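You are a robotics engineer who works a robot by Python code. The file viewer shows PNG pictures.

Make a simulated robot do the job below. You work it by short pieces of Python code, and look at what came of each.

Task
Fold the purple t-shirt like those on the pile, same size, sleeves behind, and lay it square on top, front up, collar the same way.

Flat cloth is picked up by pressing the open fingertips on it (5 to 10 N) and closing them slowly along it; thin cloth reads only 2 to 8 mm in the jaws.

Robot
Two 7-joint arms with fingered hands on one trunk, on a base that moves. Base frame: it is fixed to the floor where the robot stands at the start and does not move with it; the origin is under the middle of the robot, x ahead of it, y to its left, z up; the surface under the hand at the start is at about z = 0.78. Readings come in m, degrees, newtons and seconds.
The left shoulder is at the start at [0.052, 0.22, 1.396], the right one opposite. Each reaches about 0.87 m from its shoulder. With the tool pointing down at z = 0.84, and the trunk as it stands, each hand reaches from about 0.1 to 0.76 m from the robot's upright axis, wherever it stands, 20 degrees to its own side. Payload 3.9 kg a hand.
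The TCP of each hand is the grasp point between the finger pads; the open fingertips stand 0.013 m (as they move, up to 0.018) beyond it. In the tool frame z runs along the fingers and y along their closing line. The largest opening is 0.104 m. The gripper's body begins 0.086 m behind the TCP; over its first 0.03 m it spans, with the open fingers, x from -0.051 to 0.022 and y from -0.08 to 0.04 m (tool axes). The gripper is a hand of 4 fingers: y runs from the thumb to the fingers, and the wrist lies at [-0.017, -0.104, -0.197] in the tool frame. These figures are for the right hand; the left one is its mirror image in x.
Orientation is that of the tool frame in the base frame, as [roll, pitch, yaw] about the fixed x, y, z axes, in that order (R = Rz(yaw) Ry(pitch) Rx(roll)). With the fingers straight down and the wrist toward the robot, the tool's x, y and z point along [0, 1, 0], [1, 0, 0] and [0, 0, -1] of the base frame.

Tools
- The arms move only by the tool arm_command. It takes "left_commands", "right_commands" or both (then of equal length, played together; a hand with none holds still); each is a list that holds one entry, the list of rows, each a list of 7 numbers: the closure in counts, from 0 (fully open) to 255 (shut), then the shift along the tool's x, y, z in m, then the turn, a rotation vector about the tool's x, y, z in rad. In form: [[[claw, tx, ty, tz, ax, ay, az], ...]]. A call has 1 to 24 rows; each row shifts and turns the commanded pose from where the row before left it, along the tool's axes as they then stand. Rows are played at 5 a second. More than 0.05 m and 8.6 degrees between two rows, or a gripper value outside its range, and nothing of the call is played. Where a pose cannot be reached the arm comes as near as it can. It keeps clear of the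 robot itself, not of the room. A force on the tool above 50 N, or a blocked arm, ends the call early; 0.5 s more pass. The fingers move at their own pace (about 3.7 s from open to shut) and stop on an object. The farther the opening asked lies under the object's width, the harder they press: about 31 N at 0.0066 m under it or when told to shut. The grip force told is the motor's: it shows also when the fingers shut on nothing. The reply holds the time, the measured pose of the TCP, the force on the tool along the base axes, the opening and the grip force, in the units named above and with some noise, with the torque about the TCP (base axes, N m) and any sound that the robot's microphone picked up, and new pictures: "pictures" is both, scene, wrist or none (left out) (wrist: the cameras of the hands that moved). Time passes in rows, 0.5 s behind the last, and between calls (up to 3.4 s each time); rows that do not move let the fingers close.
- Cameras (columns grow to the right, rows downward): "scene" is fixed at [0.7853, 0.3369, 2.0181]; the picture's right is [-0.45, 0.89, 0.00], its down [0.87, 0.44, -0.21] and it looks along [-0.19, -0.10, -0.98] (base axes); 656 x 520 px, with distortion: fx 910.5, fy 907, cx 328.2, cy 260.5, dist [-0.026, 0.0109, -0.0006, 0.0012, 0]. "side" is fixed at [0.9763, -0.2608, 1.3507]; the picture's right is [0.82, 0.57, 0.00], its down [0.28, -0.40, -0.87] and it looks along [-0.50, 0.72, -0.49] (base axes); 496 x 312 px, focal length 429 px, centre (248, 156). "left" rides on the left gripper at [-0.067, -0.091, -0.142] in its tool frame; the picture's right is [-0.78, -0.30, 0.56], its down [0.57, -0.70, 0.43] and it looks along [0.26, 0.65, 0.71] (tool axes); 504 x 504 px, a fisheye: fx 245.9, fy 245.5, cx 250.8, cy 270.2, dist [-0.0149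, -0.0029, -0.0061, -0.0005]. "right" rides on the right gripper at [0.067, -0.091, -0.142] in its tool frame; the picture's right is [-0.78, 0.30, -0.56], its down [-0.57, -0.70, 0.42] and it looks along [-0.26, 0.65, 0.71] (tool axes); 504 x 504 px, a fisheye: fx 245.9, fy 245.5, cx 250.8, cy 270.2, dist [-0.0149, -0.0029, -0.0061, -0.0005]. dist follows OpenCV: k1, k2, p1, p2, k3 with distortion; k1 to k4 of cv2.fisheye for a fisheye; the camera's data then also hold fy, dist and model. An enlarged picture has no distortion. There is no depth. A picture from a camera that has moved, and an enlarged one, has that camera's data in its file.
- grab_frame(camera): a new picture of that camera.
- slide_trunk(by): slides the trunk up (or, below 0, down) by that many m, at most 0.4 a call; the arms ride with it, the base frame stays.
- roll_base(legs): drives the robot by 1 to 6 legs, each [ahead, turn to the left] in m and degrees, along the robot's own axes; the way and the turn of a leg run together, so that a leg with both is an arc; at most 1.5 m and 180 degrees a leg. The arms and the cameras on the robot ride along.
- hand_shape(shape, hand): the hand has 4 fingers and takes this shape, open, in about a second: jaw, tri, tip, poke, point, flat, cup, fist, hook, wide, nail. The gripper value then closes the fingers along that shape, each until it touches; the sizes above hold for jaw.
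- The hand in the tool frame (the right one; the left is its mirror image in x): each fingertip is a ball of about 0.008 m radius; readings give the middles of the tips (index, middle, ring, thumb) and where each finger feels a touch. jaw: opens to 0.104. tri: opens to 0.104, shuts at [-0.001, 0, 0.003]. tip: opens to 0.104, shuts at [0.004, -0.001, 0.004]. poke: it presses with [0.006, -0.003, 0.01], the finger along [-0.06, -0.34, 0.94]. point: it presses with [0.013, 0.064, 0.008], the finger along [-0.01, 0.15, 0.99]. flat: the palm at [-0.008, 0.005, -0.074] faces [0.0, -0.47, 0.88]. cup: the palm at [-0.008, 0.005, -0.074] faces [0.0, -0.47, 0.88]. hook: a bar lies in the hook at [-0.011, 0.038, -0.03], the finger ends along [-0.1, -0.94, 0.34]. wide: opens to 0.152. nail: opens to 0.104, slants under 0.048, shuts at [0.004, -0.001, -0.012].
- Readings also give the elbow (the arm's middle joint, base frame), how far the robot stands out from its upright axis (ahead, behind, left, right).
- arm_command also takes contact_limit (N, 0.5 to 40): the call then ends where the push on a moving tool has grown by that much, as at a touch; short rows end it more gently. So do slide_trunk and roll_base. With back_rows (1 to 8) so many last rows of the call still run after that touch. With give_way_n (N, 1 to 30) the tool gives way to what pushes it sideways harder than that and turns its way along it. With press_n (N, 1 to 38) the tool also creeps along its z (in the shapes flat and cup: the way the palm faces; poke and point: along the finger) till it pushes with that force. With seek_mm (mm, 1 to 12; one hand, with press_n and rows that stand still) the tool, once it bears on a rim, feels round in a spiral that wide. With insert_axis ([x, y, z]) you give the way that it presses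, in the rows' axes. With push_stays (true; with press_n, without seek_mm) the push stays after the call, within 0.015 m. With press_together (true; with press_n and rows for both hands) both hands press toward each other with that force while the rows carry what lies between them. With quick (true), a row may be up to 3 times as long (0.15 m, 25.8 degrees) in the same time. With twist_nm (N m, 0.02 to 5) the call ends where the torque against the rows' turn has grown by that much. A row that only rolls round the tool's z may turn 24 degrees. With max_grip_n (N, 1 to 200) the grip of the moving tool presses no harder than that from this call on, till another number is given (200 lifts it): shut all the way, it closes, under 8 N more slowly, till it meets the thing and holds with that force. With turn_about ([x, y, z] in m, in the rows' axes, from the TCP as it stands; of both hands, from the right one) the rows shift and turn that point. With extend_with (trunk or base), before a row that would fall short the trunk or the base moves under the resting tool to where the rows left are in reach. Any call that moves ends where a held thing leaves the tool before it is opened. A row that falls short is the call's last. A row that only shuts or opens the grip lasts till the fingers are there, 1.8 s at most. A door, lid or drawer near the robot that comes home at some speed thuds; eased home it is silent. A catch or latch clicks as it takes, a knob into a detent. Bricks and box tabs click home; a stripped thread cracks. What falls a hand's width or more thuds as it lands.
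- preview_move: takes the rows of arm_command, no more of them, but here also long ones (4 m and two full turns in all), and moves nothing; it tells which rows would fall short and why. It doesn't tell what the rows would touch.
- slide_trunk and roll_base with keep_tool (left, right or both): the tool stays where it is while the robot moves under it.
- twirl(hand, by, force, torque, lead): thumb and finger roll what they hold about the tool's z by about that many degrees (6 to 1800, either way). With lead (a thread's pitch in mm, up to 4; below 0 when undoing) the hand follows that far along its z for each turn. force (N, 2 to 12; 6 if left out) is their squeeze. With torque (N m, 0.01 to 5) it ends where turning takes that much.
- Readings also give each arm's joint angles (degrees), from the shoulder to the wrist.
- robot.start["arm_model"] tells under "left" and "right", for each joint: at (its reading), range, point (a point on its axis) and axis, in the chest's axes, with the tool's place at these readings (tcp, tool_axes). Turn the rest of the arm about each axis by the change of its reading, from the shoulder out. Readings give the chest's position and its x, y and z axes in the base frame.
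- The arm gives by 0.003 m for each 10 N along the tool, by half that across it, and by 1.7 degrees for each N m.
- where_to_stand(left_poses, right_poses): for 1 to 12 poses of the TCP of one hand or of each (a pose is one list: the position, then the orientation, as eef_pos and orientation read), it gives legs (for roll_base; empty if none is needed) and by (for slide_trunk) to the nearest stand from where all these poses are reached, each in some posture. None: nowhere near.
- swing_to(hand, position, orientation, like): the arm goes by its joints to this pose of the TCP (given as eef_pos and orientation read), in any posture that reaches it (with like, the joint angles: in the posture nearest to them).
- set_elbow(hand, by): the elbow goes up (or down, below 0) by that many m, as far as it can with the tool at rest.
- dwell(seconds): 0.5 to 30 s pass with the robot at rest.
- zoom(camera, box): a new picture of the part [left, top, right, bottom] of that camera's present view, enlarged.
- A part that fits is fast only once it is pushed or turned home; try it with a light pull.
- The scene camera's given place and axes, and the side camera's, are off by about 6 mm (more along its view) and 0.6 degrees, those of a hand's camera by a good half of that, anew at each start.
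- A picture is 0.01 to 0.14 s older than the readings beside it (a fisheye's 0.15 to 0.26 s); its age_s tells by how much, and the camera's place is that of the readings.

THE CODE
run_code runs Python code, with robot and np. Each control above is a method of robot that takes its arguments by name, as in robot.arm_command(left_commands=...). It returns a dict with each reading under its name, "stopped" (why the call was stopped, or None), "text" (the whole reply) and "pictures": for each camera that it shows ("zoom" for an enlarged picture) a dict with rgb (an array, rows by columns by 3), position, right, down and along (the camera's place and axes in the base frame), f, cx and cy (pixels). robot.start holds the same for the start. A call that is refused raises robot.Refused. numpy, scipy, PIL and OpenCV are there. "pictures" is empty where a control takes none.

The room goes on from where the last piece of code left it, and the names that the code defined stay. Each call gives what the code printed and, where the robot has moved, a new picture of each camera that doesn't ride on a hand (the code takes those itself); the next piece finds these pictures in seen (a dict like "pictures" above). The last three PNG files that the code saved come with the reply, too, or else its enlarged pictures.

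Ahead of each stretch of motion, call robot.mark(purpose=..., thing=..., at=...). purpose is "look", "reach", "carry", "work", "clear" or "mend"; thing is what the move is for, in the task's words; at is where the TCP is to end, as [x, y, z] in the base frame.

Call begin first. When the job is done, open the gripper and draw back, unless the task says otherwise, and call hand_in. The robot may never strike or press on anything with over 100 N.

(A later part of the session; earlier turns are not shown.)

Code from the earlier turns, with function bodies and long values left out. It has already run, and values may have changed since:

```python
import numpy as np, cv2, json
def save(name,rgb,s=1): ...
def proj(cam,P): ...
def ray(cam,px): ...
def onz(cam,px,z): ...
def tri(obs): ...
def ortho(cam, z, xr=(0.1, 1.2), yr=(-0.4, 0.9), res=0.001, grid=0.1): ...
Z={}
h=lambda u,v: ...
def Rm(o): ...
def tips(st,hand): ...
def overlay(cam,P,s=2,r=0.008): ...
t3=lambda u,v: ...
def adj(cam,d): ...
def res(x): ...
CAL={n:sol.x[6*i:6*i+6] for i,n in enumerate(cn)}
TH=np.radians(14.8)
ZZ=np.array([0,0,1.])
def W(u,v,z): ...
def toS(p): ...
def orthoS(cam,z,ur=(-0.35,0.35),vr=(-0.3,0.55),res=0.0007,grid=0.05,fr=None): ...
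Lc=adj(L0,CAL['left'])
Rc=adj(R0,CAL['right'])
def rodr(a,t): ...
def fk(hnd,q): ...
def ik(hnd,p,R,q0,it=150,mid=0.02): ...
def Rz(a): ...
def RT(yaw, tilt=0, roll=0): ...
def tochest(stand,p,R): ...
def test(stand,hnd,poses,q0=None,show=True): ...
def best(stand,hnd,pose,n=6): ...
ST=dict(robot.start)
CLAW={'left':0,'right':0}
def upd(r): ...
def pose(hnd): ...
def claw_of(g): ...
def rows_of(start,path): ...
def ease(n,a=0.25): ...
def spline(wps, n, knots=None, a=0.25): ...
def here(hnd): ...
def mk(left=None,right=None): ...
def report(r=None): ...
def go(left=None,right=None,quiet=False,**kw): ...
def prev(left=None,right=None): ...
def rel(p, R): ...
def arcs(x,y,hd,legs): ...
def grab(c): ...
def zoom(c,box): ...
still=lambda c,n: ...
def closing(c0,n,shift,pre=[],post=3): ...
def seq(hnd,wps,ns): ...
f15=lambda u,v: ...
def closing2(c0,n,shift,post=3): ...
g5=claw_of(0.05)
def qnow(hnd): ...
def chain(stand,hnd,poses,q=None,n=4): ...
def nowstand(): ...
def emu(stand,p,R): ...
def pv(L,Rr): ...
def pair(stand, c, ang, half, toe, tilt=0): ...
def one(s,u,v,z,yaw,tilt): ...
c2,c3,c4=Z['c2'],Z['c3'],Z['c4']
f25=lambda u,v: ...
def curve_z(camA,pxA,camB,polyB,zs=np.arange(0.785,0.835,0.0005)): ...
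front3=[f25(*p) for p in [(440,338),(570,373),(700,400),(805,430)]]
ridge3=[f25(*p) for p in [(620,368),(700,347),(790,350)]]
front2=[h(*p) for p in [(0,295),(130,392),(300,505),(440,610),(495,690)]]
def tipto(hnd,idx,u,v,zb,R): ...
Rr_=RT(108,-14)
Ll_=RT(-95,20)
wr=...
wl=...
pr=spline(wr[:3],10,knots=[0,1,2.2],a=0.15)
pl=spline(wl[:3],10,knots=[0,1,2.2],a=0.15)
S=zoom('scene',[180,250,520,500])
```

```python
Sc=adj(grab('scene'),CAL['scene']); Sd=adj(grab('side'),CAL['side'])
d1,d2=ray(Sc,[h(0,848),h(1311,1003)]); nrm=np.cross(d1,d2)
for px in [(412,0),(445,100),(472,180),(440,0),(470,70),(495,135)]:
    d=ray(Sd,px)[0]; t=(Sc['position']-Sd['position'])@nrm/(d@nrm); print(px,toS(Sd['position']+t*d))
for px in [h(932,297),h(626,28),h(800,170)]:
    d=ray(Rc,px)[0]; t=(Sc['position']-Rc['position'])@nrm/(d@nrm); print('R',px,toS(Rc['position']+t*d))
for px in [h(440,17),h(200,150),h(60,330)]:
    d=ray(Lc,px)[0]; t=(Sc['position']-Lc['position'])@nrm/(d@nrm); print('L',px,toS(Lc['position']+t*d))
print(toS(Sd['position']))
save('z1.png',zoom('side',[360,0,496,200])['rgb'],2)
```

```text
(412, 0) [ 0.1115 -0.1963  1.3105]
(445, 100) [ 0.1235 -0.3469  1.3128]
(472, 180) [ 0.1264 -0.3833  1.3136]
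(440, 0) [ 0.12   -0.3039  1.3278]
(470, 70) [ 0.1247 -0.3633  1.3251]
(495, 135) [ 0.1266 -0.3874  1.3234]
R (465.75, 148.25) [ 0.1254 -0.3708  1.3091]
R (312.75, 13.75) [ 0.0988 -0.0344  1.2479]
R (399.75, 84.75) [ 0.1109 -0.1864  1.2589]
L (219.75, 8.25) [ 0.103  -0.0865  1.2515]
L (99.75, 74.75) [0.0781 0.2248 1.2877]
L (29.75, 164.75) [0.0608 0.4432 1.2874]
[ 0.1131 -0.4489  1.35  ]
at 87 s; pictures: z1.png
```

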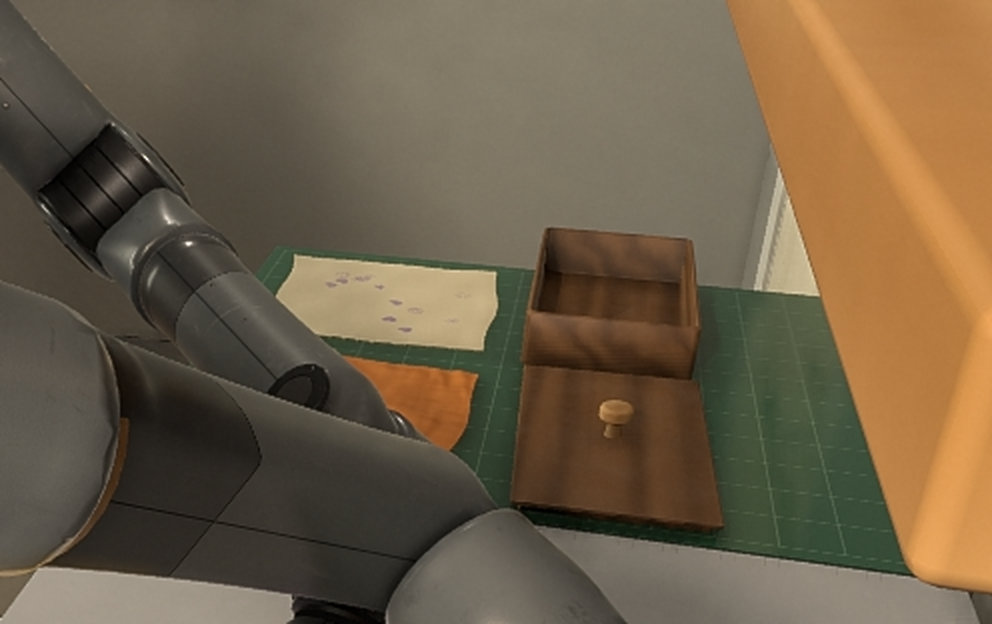

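```python
def RP(hnd,ang,toe,tilt,roll):
    sg=1 if hnd=='right' else -1
    return RT(ang+sg*toe,tilt,sg*roll)
def pair2(c,ang,tl,tr,half=0.062,toe=20,roll=8):
    n=Rz(np.degrees(TH)+ang)@np.array([0,1,0.]); m=W(*c)
    return (m+half*n,RP('left',ang,toe,tl,roll)),(m-half*n,RP('right',ang,toe,tr,roll))
def info(pp):
    (pl_,Rl),(pr_,Rr)=pp
    cl=pl_+Rl@np.array([-0.067,-0.091,-0.142]); cr=pr_+Rr@np.array([0.067,-0.091,-0.142])
    wl_=pl_+Rl@np.array([0.017,-0.104,-0.197]); wr_=pr_+Rr@np.array([-0.017,-0.104,-0.197])
    return 'cams %.3f wl %s wr %s'%(np.linalg.norm(cl-cr),np.round(toS(wl_),2),np.round(toS(wr_),2))
def pvs(items):
    for s,pp in items: print('   ',s[2:],info(pp))
    return pv([(s,)+pp[0] for s,pp in items],[(s,)+pp[1] for s,pp in items])
s0=nowstand(); s0=tuple(float(round(x,3)) for x in s0)
pre=[(s0,((W(-0.065,0.07,0.88),RT(-85,15)),(W(0.05,0.05,0.87),RT(108,-14)))),
     (s0,((W(-0.12,0.17,0.92),RT(-10,0)),(W(0.07,0.12,0.88),RP('right',90,20,-18,8)))),
     (s0,pair2((-0.006,0.215,0.86),90,-21,-21)),(s0,pair2((-0.006,0.212,0.80),90,-21,-21)),
     (s0,pair2((-0.01,0.20,0.90),90,-5,0)),(s0,pair2((-0.03,0.19,1.01),85,5,15)),(s0,pair2((-0.07,0.19,1.06),50,10,15)),(s0,pair2((-0.08,0.2,1.07),10,10,10))]
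for hd,cz in[(-20,1.265),(-28,1.265),(-20,1.33)]:
    s1=(s0[0],s0[1],hd,cz); print('==',hd,cz)
    post=[(s1,pair2((-0.07,-0.08,1.075),-35,15,10)),(s1,pair2((-0.045,-0.19,1.07),-70,25,15)),(s1,pair2((-0.036,-0.22,1.05),-84,25,15)),(s1,pair2((-0.046,-0.12,1.0),-84,25,20)),(s1,pair2((-0.055,-0.05,0.87),-84,28,28))]
    pvs(pre+post)
```

```text
== -20 1.265
    (16.2, 1.266) cams 0.258 wl [-0.06  0.22  1.04] wr [0.08 0.   1.09]
    (16.2, 1.266) cams 0.267 wl [-0.22  0.2   1.12] wr [0.13 0.1  1.1 ]
    (16.2, 1.266) cams 0.058 wl [-0.12  0.2   1.08] wr [0.11 0.2  1.08]
    (16.2, 1.266) cams 0.058 wl [-0.12  0.2   1.02] wr [0.11 0.2  1.02]
    (16.2, 1.266) cams 0.095 wl [-0.14  0.13  1.1 ] wr [0.13 0.12 1.09]
    (16.2, 1.266) cams 0.119 wl [-0.18  0.1   1.19] wr [0.11 0.05 1.17]
    (16.2, 1.266) cams 0.120 wl [-0.26  0.2   1.23] wr [-0.03 -0.01  1.22]
    (16.2, 1.266) cams 0.116 wl [-0.22  0.33  1.24] wr [-0.16  0.03  1.24]
    (-20, 1.265) cams 0.120 wl [-0.08  0.12  1.23] wr [-0.25 -0.14  1.25]
    (-20, 1.265) cams 0.133 wl [0.06 0.01 1.2 ] wr [-0.23 -0.12  1.23]
    (-20, 1.265) cams 0.133 wl [ 0.11 -0.05  1.18] wr [-0.2  -0.11  1.21]
    (-20, 1.265) cams 0.134 wl [0.1  0.05 1.13] wr [-0.22  0.    1.15]
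    (-20, 1.265) cams 0.140 wl [0.09 0.12 0.99] wr [-0.24  0.09  0.99]
left hand would fall short: row 6, 7 (row 6: the arm would meet the robot's body; short by 0.103 m and 10.0 degrees; another posture of the arm reaches the last pose; with extend_with the robot looks for a place from which the rows are in reach)
right hand would fall short: row 8, 9, 10, 11, 12, 13 (row 8: joint 3, 4 at its end (1 is at the shoulder); short by 0.029 m and 23.0 degrees; the last pose is in reach with the trunk moved by 0.05 m; with extend_with the robot looks for a place from which the rows are in reach)
== -28 1.265
    (16.2, 1.266) cams 0.258 wl [-0.06  0.22  1.04] wr [0.08 0.   1.09]
    (16.2, 1.266) cams 0.267 wl [-0.22  0.2   1.12] wr [0.13 0.1  1.1 ]
    (16.2, 1.266) cams 0.058 wl [-0.12  0.2   1.08] wr [0.11 0.2  1.08]
    (16.2, 1.266) cams 0.058 wl [-0.12  0.2   1.02] wr [0.11 0.2  1.02]
    (16.2, 1.266) cams 0.095 wl [-0.14  0.13  1.1 ] wr [0.13 0.12 1.09]
    (16.2, 1.266) cams 0.119 wl [-0.18  0.1   1.19] wr [0.11 0.05 1.17]
    (16.2, 1.266) cams 0.120 wl [-0.26  0.2   1.23] wr [-0.03 -0.01  1.22]
    (16.2, 1.266) cams 0.116 wl [-0.22  0.33  1.24] wr [-0.16  0.03  1.24]
    (-28, 1.265) cams 0.120 wl [-0.08  0.12  1.23] wr [-0.25 -0.14  1.25]
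    (-28, 1.265) cams 0.133 wl [0.06 0.01 1.2 ] wr [-0.23 -0.12  1.23]
    (-28, 1.265) cams 0.133 wl [ 0.11 -0.05  1.18] wr [-0.2  -0.11  1.21]
    (-28, 1.265) cams 0.134 wl [0.1  0.05 1.13] wr [-0.22  0.    1.15]
    (-28, 1.265) cams 0.140 wl [0.09 0.12 0.99] wr [-0.24  0.09  0.99]
left hand would fall short: row 6, 7 (row 6: the arm would meet the robot's body; short by 0.103 m and 10.0 degrees; another posture of the arm reaches the last pose; with extend_with the robot looks for a place from which the rows are in reach)
right hand would fall short: row 8, 9, 10, 11 (row 8: joint 3, 4 at its end (1 is at the shoulder); short by 0.029 m and 23.0 degrees; another posture of the arm reaches the last pose; with extend_with the robot looks for a place from which the rows are in reach)
== -20 1.33
    (16.2, 1.266) cams 0.258 wl [-0.06  0.22  1.04] wr [0.08 0.   1.09]
    (16.2, 1.266) cams 0.267 wl [-0.22  0.2   1.12] wr [0.13 0.1  1.1 ]
    (16.2, 1.266) cams 0.058 wl [-0.12  0.2   1.08] wr [0.11 0.2  1.08]
    (16.2, 1.266) cams 0.058 wl [-0.12  0.2   1.02] wr [0.11 0.2  1.02]
    (16.2, 1.266) cams 0.095 wl [-0.14  0.13  1.1 ] wr [0.13 0.12 1.09]
    (16.2, 1.266) cams 0.119 wl [-0.18  0.1   1.19] wr [0.11 0.05 1.17]
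    (16.2, 1.266) cams 0.120 wl [-0.26  0.2   1.23] wr [-0.03 -0.01  1.22]
    (16.2, 1.266) cams 0.116 wl [-0.22  0.33  1.24] wr [-0.16  0.03  1.24]
    (-20, 1.33) cams 0.120 wl [-0.08  0.12  1.23] wr [-0.25 -0.14  1.25]
    (-20, 1.33) cams 0.133 wl [0.06 0.01 1.2 ] wr [-0.23 -0.12  1.23]
    (-20, 1.33) cams 0.133 wl [ 0.11 -0.05  1.18] wr [-0.2  -0.11  1.21]
    (-20, 1.33) cams 0.134 wl [0.1  0.05 1.13] wr [-0.22  0.    1.15]
    (-20, 1.33) cams 0.140 wl [0.09 0.12 0.99] wr [-0.24  0.09  0.99]
left hand would fall short: row 6, 7 (row 6: the arm would meet the robot's body; short by 0.103 m and 10.0 degrees; another posture of the arm reaches the last pose; with extend_with the robot looks for a place from which the rows are in reach)
right hand would fall short: row 8, 9, 10 (row 8: joint 3, 4 at its end (1 is at the shoulder); short by 0.029 m and 23.0 degrees; another posture of the arm reaches the last pose; with extend_with the robot looks for a place from which the rows are in reach)
at 87 s; pictures: scene, side
```

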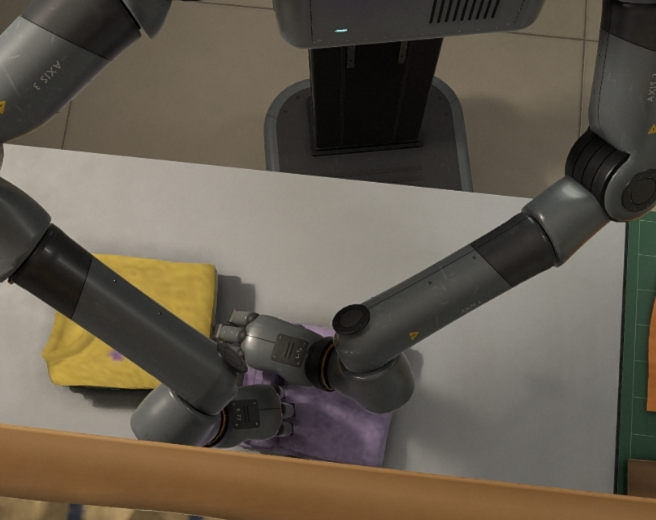

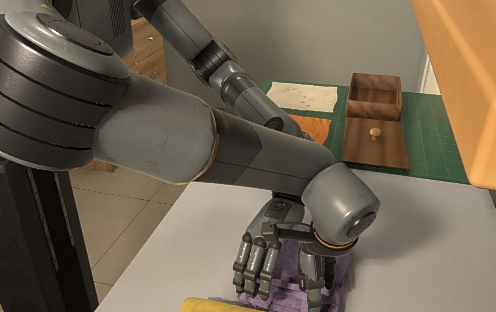

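```python
def pvs(items,show=False):
    if show:
        for s,pp in items: print('   ',s[2:],info(pp))
    return pv([(s,)+pp[0] for s,pp in items],[(s,)+pp[1] for s,pp in items])
for cz in (1.39,1.43):
  for hd in (-15,-25):
    sa=s0[:3]+(cz,); s1=(s0[0],s0[1],hd,cz); dz=cz-s0[3]; print('==',hd,cz)
    it=pre[:4]+[(s0,pair2((-0.02,0.215,0.86),90,-10,0)),(s0,pair2((-0.035,0.225,1.03-dz),88,0,22)),
      (sa,pair2((-0.05,0.225,1.05),55,5,18)),(sa,pair2((-0.06,0.23,1.07),15,10,10)),
      (s1,pair2((-0.05,-0.10,1.07),-45,18,8)),(s1,pair2((-0.036,-0.22,1.05),-84,25,10)),(s1,pair2((-0.046,-0.13,1.0),-84,25,18)),(s1,pair2((-0.055,-0.05,0.87),-84,25,25))]
    pvs(it,show=(cz==1.43 and hd==-25))
```

```text
== -15 1.39
every row is in reach
== -25 1.39
every row is in reach
== -15 1.43
left hand would fall short: row 10, 12 (row 10: joint 3 at its end (1 is at the shoulder); short by 0.007 m and 2.0 degrees; the last pose is in reach with the trunk moved by -0.1 m; with extend_with the robot looks for a place from which the rows are in reach)
== -25 1.43
    (16.2, 1.266) cams 0.258 wl [-0.06  0.22  1.04] wr [0.08 0.   1.09]
    (16.2, 1.266) cams 0.267 wl [-0.22  0.2   1.12] wr [0.13 0.1  1.1 ]
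    (16.2, 1.266) cams 0.058 wl [-0.12  0.2   1.08] wr [0.11 0.2  1.08]
    (16.2, 1.266) cams 0.058 wl [-0.12  0.2   1.02] wr [0.11 0.2  1.02]
    (16.2, 1.266) cams 0.094 wl [-0.15  0.17  1.07] wr [0.12 0.13 1.05]
    (16.2, 1.266) cams 0.133 wl [-0.18  0.15  1.06] wr [0.12 0.08 1.01]
    (16.2, 1.43) cams 0.124 wl [-0.22  0.23  1.23] wr [0.   0.02 1.2 ]
    (16.2, 1.43) cams 0.116 wl [-0.21  0.35  1.24] wr [-0.13  0.06  1.24]
    (-25, 1.43) cams 0.123 wl [-0.03  0.11  1.22] wr [-0.23 -0.13  1.25]
    (-25, 1.43) cams 0.134 wl [ 0.11 -0.05  1.18] wr [-0.2  -0.12  1.22]
    (-25, 1.43) cams 0.133 wl [0.1  0.04 1.13] wr [-0.22 -0.01  1.15]
    (-25, 1.43) cams 0.136 wl [0.09 0.12 1.  ] wr [-0.23  0.08  1.  ]
every row is in reach
at 87 s; pictures: scene, side
```

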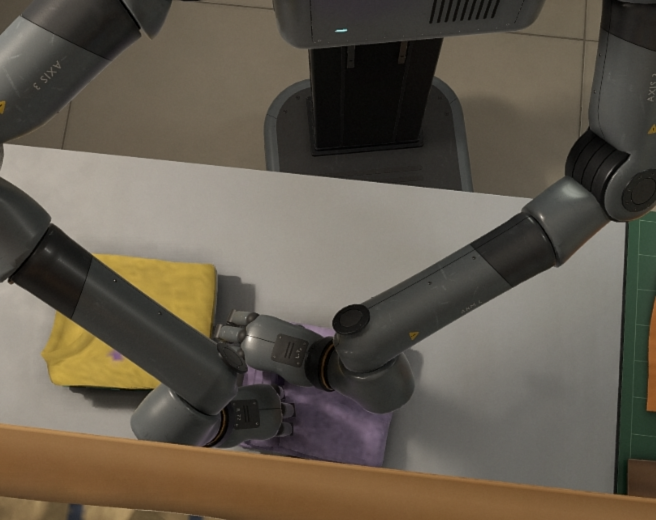

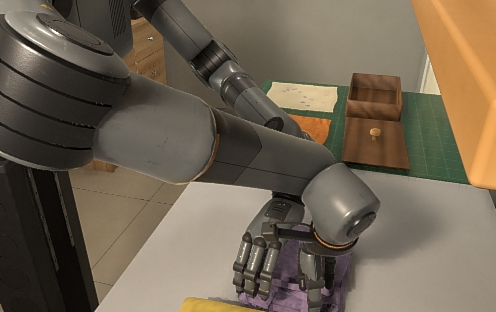

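```python
def blobs(hnd,p,R):
    sg=1 if hnd=='right' else -1
    B=[((0.067,-0.091,-0.142),0.024),((0.04,-0.088,-0.15),0.012),((-0.017,-0.104,-0.197),0.05),((-0.015,-0.072,-0.152),0.04),((-0.013,-0.035,-0.11),0.035),((-0.013,0.005,-0.08),0.035),((0.012,0.04,-0.04),0.013),((-0.037,0.04,-0.04),0.013),((0.012,-0.035,-0.06),0.018),((0,-0.03,0),0.01),((0.009,0.03,0),0.01),((-0.032,0.03,0),0.01)]
    return np.array([p+R@(np.array(b[0])*[sg,1,1]) for b in B]),np.array([b[1] for b in B])
def clearance(pl,pr):
    out=[]
    for a,b in zip(pl,pr):
        A,ra=blobs('left',*a[:2]); B,rb=blobs('right',*b[:2]); out.append((np.linalg.norm(A[:,None]-B[None],axis=2)-ra[:,None]-rb[None]).min())
    return np.round(out,3)
g4=claw_of(0.038)
hl,hr=pair2((-0.006,0.214,0.865),90,-21,-21)
wl=[here('left'),(W(-0.062,0.047,0.868),RT(-90,16),g5),(W(-0.105,0.12,0.90),RT(-45,5),g4),(W(-0.115,0.20,0.90),RT(15,-10,-3),g4),hl+(g4,)]
wr=[here('right'),(W(0.046,0.040,0.862),RT(108,-14),g5),(W(0.065,0.07,0.88),RT(109,-15,2),g4),(W(0.07,0.15,0.88),RT(110,-18,5),g4),hr+(g4,)]
kn=[0,0.4,1.4,2.6,3.8]
pl=spline(wl,30,knots=kn,a=0.12); pr=spline(wr,30,knots=kn,a=0.12)
print(clearance(pl,pr))
robot.mark(purpose='reach',thing='purple t-shirt, corners of the half fold',at=[float(x) for x in hr[0]-0.06*ZZ])
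r=prev(pl[:15],pr[:15])
if 'every row is in reach' in r['text'] and clearance(pl,pr).min()>0.004:
    go(pl[:15],pr[:15],quiet=True)
    r=prev(pl[15:],pr[15:])
    if 'every row is in reach' in r['text']: go(pl[15:],pr[15:])
    print(ST['left_elbow'],ST['right_elbow'])
    S=zoom('scene',[180,250,520,500]); save('o1.png',orthoS(S,0.80,ur=(-0.15,0.12),vr=(-0.08,0.35),res=0.0004))
    Z['c3']=zoom('side',[220,190,400,312]); save('z3.png',Z['c3']['rgb'],2.5)
    HR=grab('right'); HL=grab('left'); save('z2.png',np.concatenate([HL['rgb'],HR['rgb']],1),1.5)
```

```text
[0.015 0.018 0.022 0.028 0.036 0.045 0.049 0.054 0.059 0.065 0.071 0.075 0.079 0.084 0.089 0.095 0.096 0.094 0.092 0.09  0.088 0.085 0.082 0.077 0.072 0.056
 0.038 0.024 0.014 0.01 ]
every row is in reach
left fingertips at the last pose, as now bent (base frame): [[0.635, 0.255, 0.896], [0.636, 0.276, 0.895], [0.639, 0.297, 0.898], [0.569, 0.271, 0.897]]
right fingertips at the last pose, as now bent (base frame): [[0.768, 0.279, 0.868], [0.785, 0.29, 0.867], [0.802, 0.303, 0.869], [0.812, 0.231, 0.888]]
every row is in reach
left fingertips at the last pose, as now bent (base frame): [[0.644, 0.358, 0.853], [0.624, 0.358, 0.85], [0.603, 0.36, 0.851], [0.63, 0.308, 0.872]]
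right fingertips at the last pose, as now bent (base frame): [[0.731, 0.379, 0.854], [0.747, 0.39, 0.851], [0.765, 0.402, 0.851], [0.767, 0.343, 0.872]]
left uvz [-0.0676  0.2147  0.8649] ori [-159.1, 7.6, 177.9] F [-0.2, 0.0, 0.1] gap 0.0384 grip 0.1 q [22.4, 12.2, -59.2, 105.7, 7.8, -107.3, 123.3]
right uvz [0.0557 0.2139 0.8651] ori [-158.8, -7.3, -148.2] F [-0.8, 0.2, -0.4] gap 0.0378 grip 0.0 q [72.6, 38.7, -87.5, 81.3, 100.3, -60.3, -38.8]
stopped None t 94.5
[0.283, 0.4641, 1.0062] [0.711, 0.0571, 1.224]
at 95 s; pictures: scene, side, o1.png, z3.png, z2.png
```

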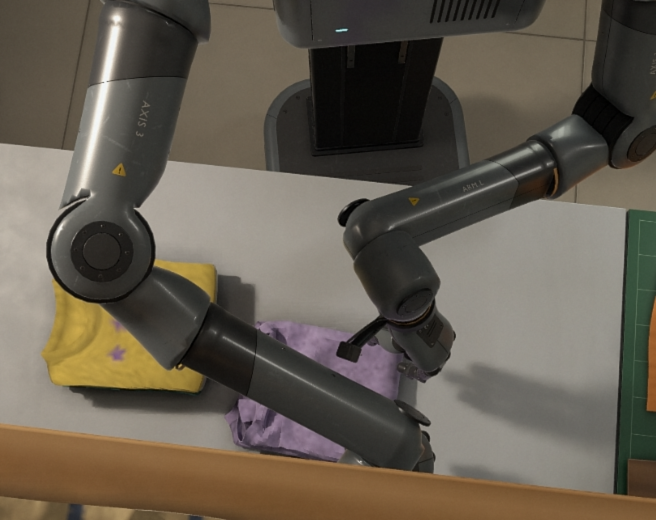

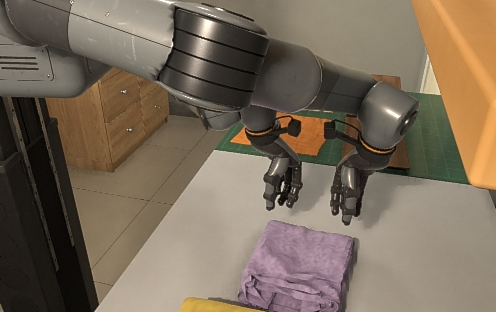

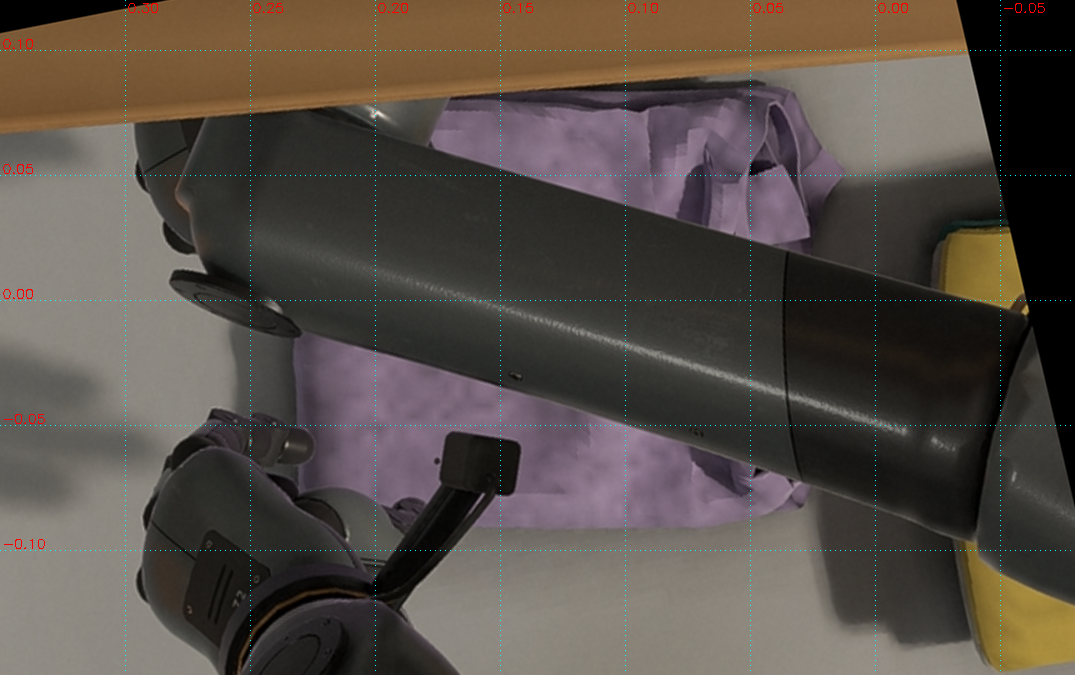

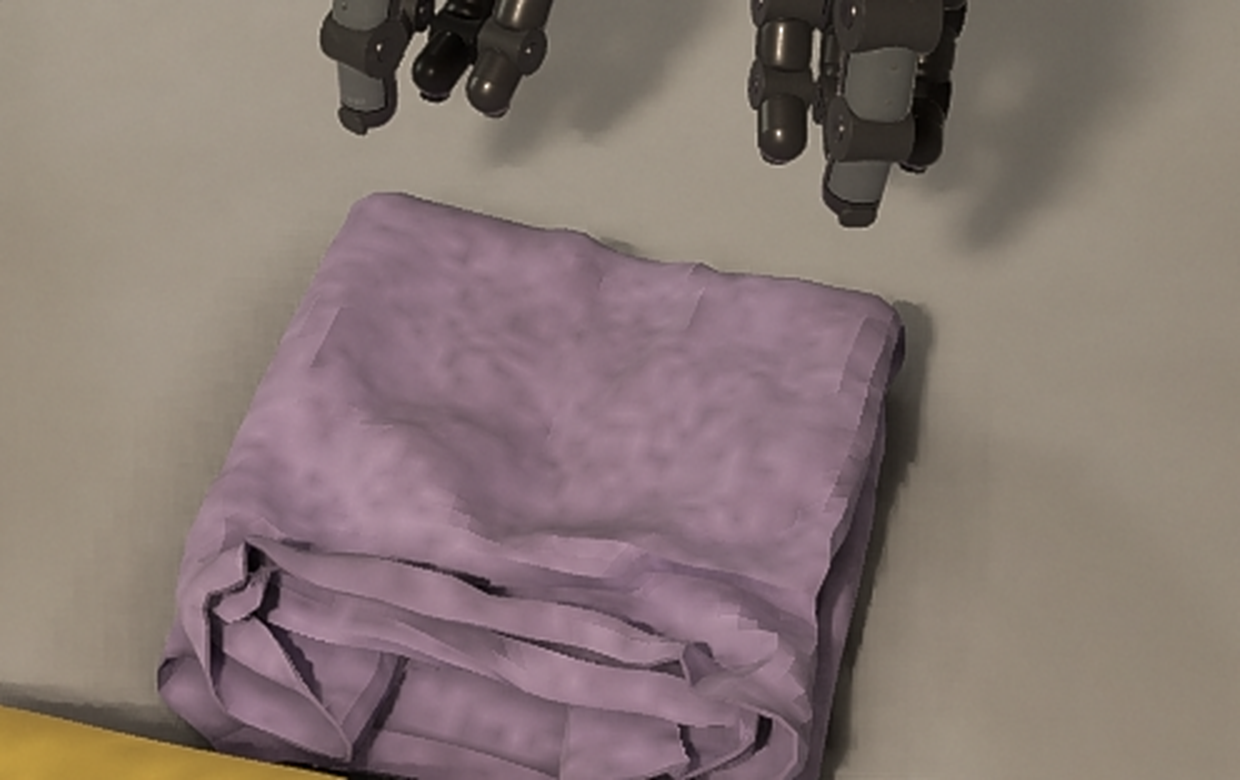

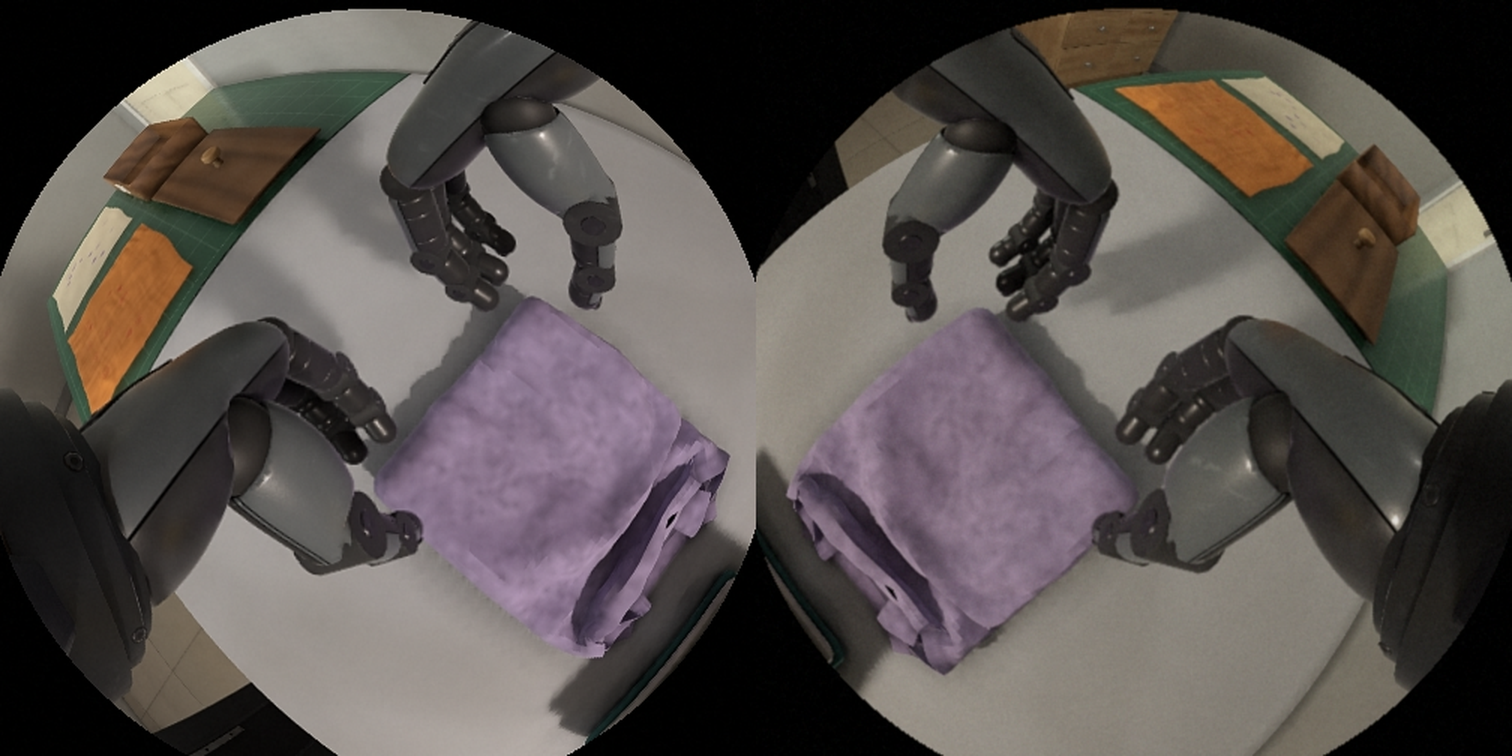

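```python
save('o2.png',np.concatenate([orthoS(HL,0.793,ur=(-0.13,0.12),vr=(0.0,0.28),res=0.0004,grid=0.025),orthoS(HR,0.793,ur=(-0.13,0.12),vr=(0.0,0.28),res=0.0004,grid=0.025)],1))
c3=Z['c3']
for nm,o in {'near corner top':[(c3,f25(378,196)),(HL,f15(385,492)),(HR,f15(978-756,316))],'far corner top':[(c3,f25(885,300)),(HL,f15(533,303)),(HR,f15(1128-756,497))]}.items():
    p,e=tri(o); print(nm,toS(p),np.round(e,4))
print(toS(tips(ST,'left')),toS(tips(ST,'right')))
```

```text
near corner top [-0.0823  0.2194  0.8065] [0.0012 0.0007 0.0006]
far corner top [0.0761 0.22   0.8117] [0.001  0.0039 0.003 ]
[[-0.0499  0.2341  0.8524]
 [-0.0693  0.2402  0.8503]
 [-0.0895  0.2471  0.8505]
 [-0.0761  0.1903  0.8709]] [[0.0385 0.2326 0.8536]
 [0.0579 0.2398 0.8505]
 [0.078  0.2467 0.8503]
 [0.0637 0.1884 0.8721]]
at 95 s; pictures: o2.png
```

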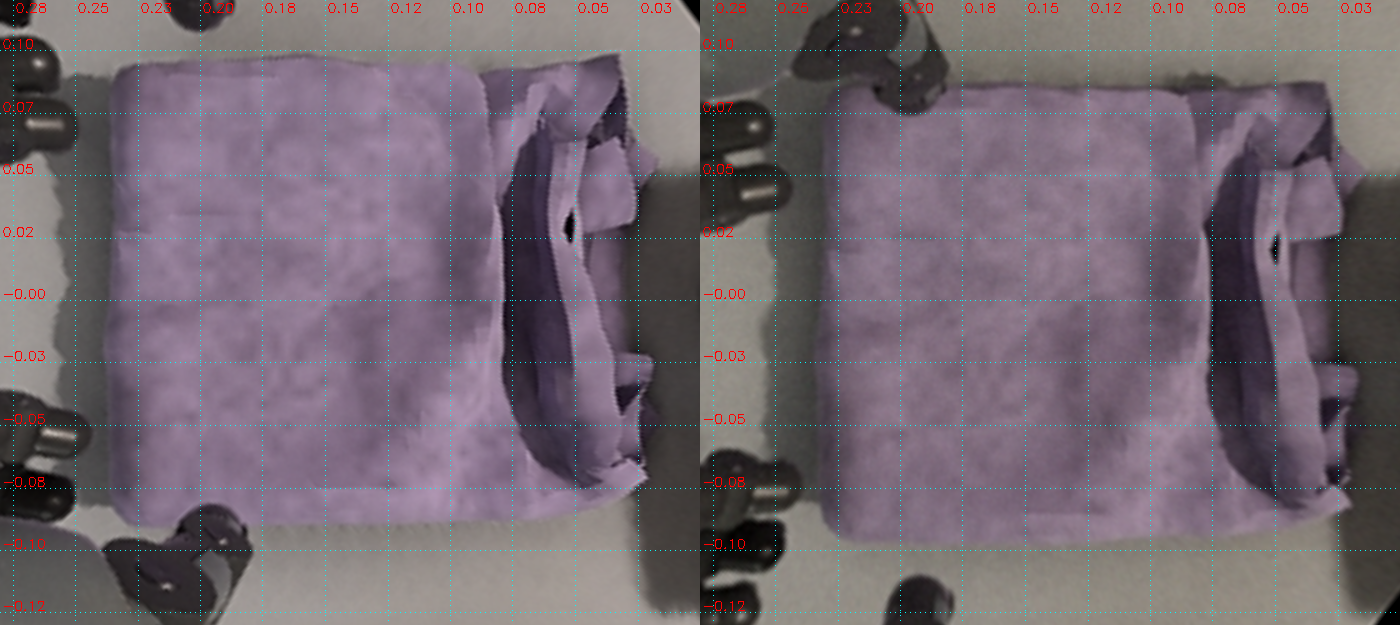

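```python
tl=(W(-0.063,0.2225,0.812),RP('left',90,20,-20,8),g4); tr=(W(0.059,0.2205,0.809),RP('right',90,20,-20,8),g4)
pl=spline([here('left'),(tl[0]+0.03*ZZ,)+tl[1:],tl],7); pr=spline([here('right'),(tr[0]+0.03*ZZ,)+tr[1:],tr],7)
print(clearance(pl,pr))
r=prev(pl,pr)
if 'every row is in reach' in r['text']:
    r=go(pl,pr,quiet=True)
    r=upd(robot.arm_command(left_commands=still(g4,6),right_commands=still(g4,6),press_n=7)); report(); print(ST['left_moment'],ST['right_moment'])
    print(toS(tips(ST,'left')),toS(tips(ST,'right')))
    Z['c3']=zoom('side',[240,190,380,280]); save('z3.png',Z['c3']['rgb'],2.5)
    HR=grab('right'); HL=grab('left'); save('z2.png',np.concatenate([HL['rgb'],HR['rgb']],1),1.5)
```

```text
[0.009 0.009 0.01  0.01  0.01  0.01  0.01 ]
every row is in reach
left fingertips at the last pose, as now bent (base frame): [[0.646, 0.366, 0.8], [0.627, 0.367, 0.798], [0.605, 0.369, 0.798], [0.633, 0.317, 0.819]]
right fingertips at the last pose, as now bent (base frame): [[0.732, 0.386, 0.798], [0.749, 0.397, 0.795], [0.766, 0.41, 0.795], [0.768, 0.35, 0.816]]
left uvz [-0.0633  0.2187  0.803 ] ori [-160.0, 7.3, 177.2] F [0.2, 1.8, 6.0] gap 0.0382 grip 0.1 q [21.0, 12.2, -61.8, 96.4, 5.6, -97.6, 123.4]
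right uvz [0.0589 0.2169 0.7991] ori [-160.0, -7.2, -147.6] F [-1.0, 1.7, 6.0] gap 0.0376 grip 0.0 q [66.3, 31.1, -87.0, 69.1, 98.8, -57.3, -46.0]
stopped None t 98.1
[0.15, 0.06, -0.04] [0.14, -0.1, 0.0]
[[-0.0454  0.2382  0.7908]
 [-0.0651  0.2437  0.7889]
 [-0.0845  0.2513  0.7903]
 [-0.0721  0.1943  0.8086]] [[0.0415 0.2358 0.7881]
 [0.0608 0.2425 0.7865]
 [0.0799 0.2487 0.7862]
 [0.0681 0.1916 0.8057]]
at 98 s; pictures: scene, side, z3.png, z2.png
```

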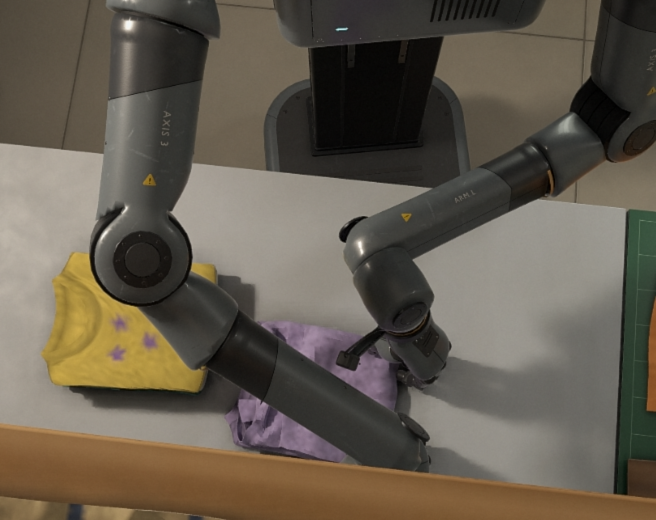

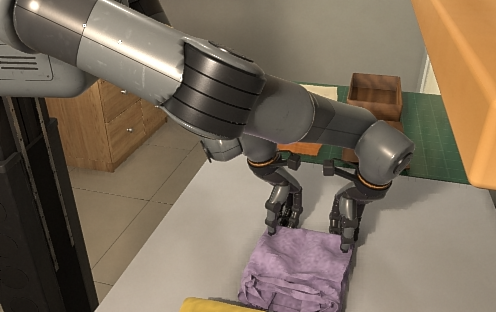

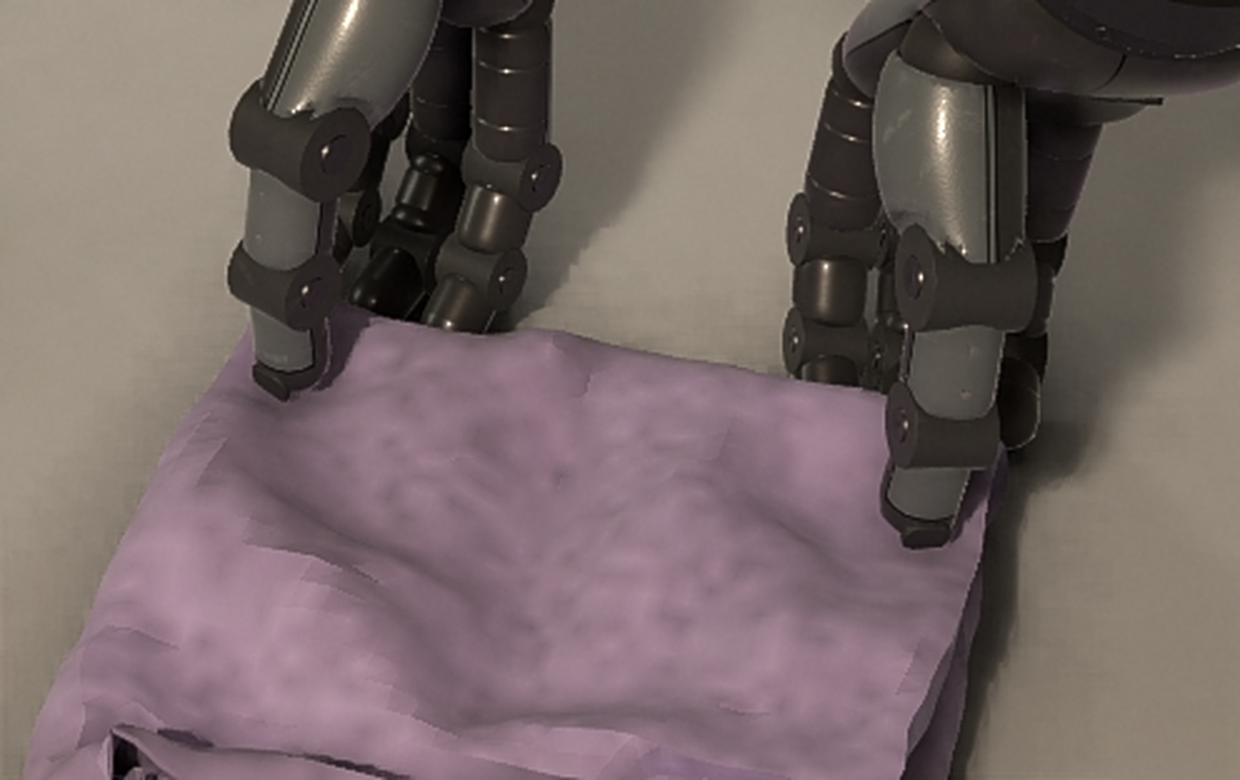

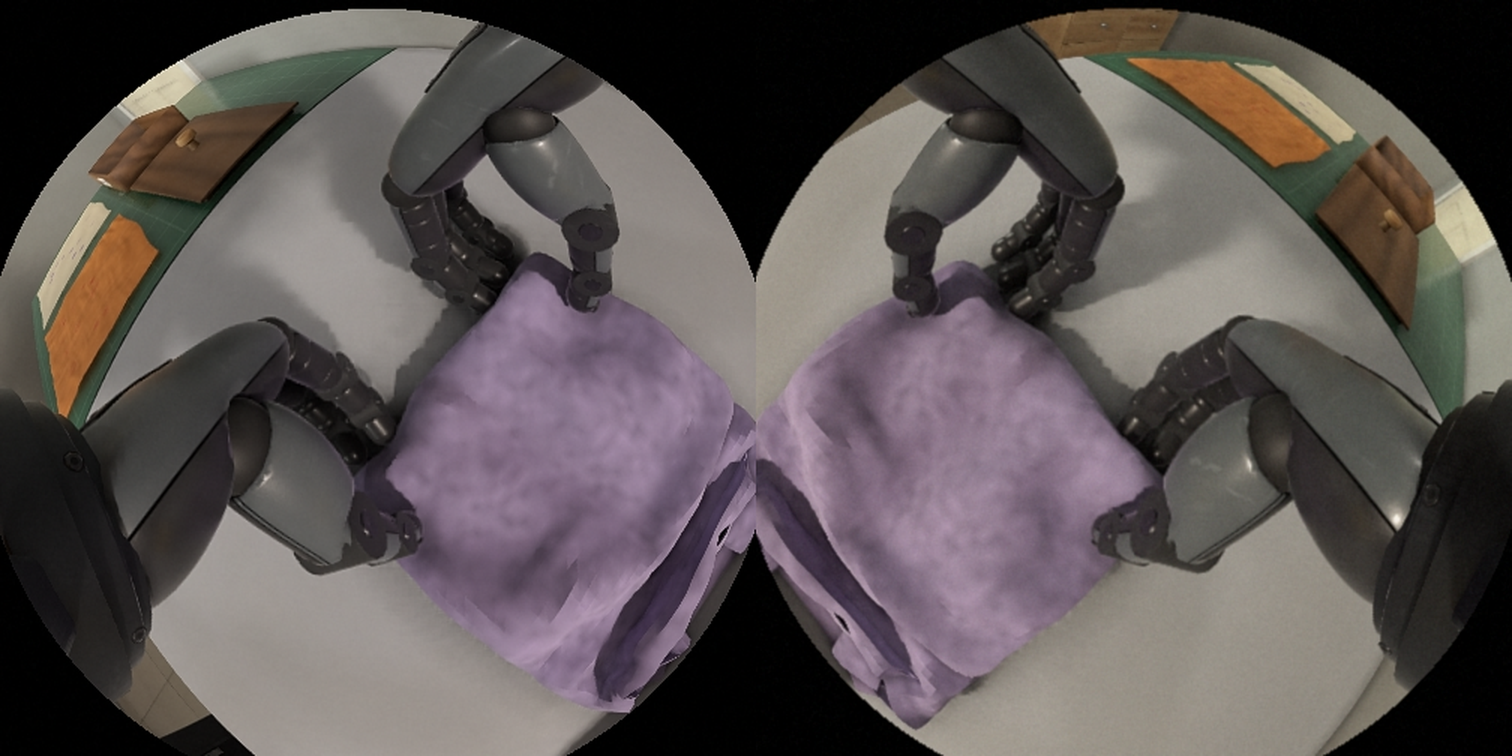

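```python
rw=closing2(g4,10,-0.019)
for x in rw[:10]: x[3]=0.0005
r=upd(robot.arm_command(left_commands=[rw],right_commands=[[list(x) for x in rw]],press_n=7)); CLAW.update(left=255,right=255); report(); print(ST['left_fingertips'],ST['right_fingertips'])
Z['c3']=zoom('side',[240,190,380,280]); save('z3.png',Z['c3']['rgb'],2.5)
Z['c1']=zoom('left',[220,130,440,350]); save('z1.png',Z['c1']['rgb'],2)
Z['c2']=zoom('right',[60,130,280,350]); save('z2.png',Z['c2']['rgb'],2)
```

```text
left uvz [-0.0682  0.1975  0.8002] ori [-159.9, 7.8, 177.5] F [2.6, 3.4, 7.1] gap 0.0042 grip 30.9 q [20.6, 9.7, -63.4, 94.8, 4.2, -97.7, 125.2]
right uvz [0.0637 0.1966 0.7957] ori [-160.0, -7.5, -147.6] F [-4.5, 1.2, 6.6] gap 0.0092 grip 31.1 q [65.2, 33.5, -86.5, 70.0, 99.0, -57.6, -47.9]
stopped None t 101.9
[[-0.0084, 0.0127, 0.0041], [0.0108, 0.0108, 0.0051], [0.03, 0.0048, 0.0006], [-0.0013, -0.0062, 0.0015]] [[0.0081, 0.0144, 0.0042], [-0.0107, 0.014, 0.0041], [-0.0299, 0.0072, -0.0002], [0.0017, -0.0064, -0.0006]]
at 102 s; pictures: scene, side, z3.png, z1.png, z2.png
```

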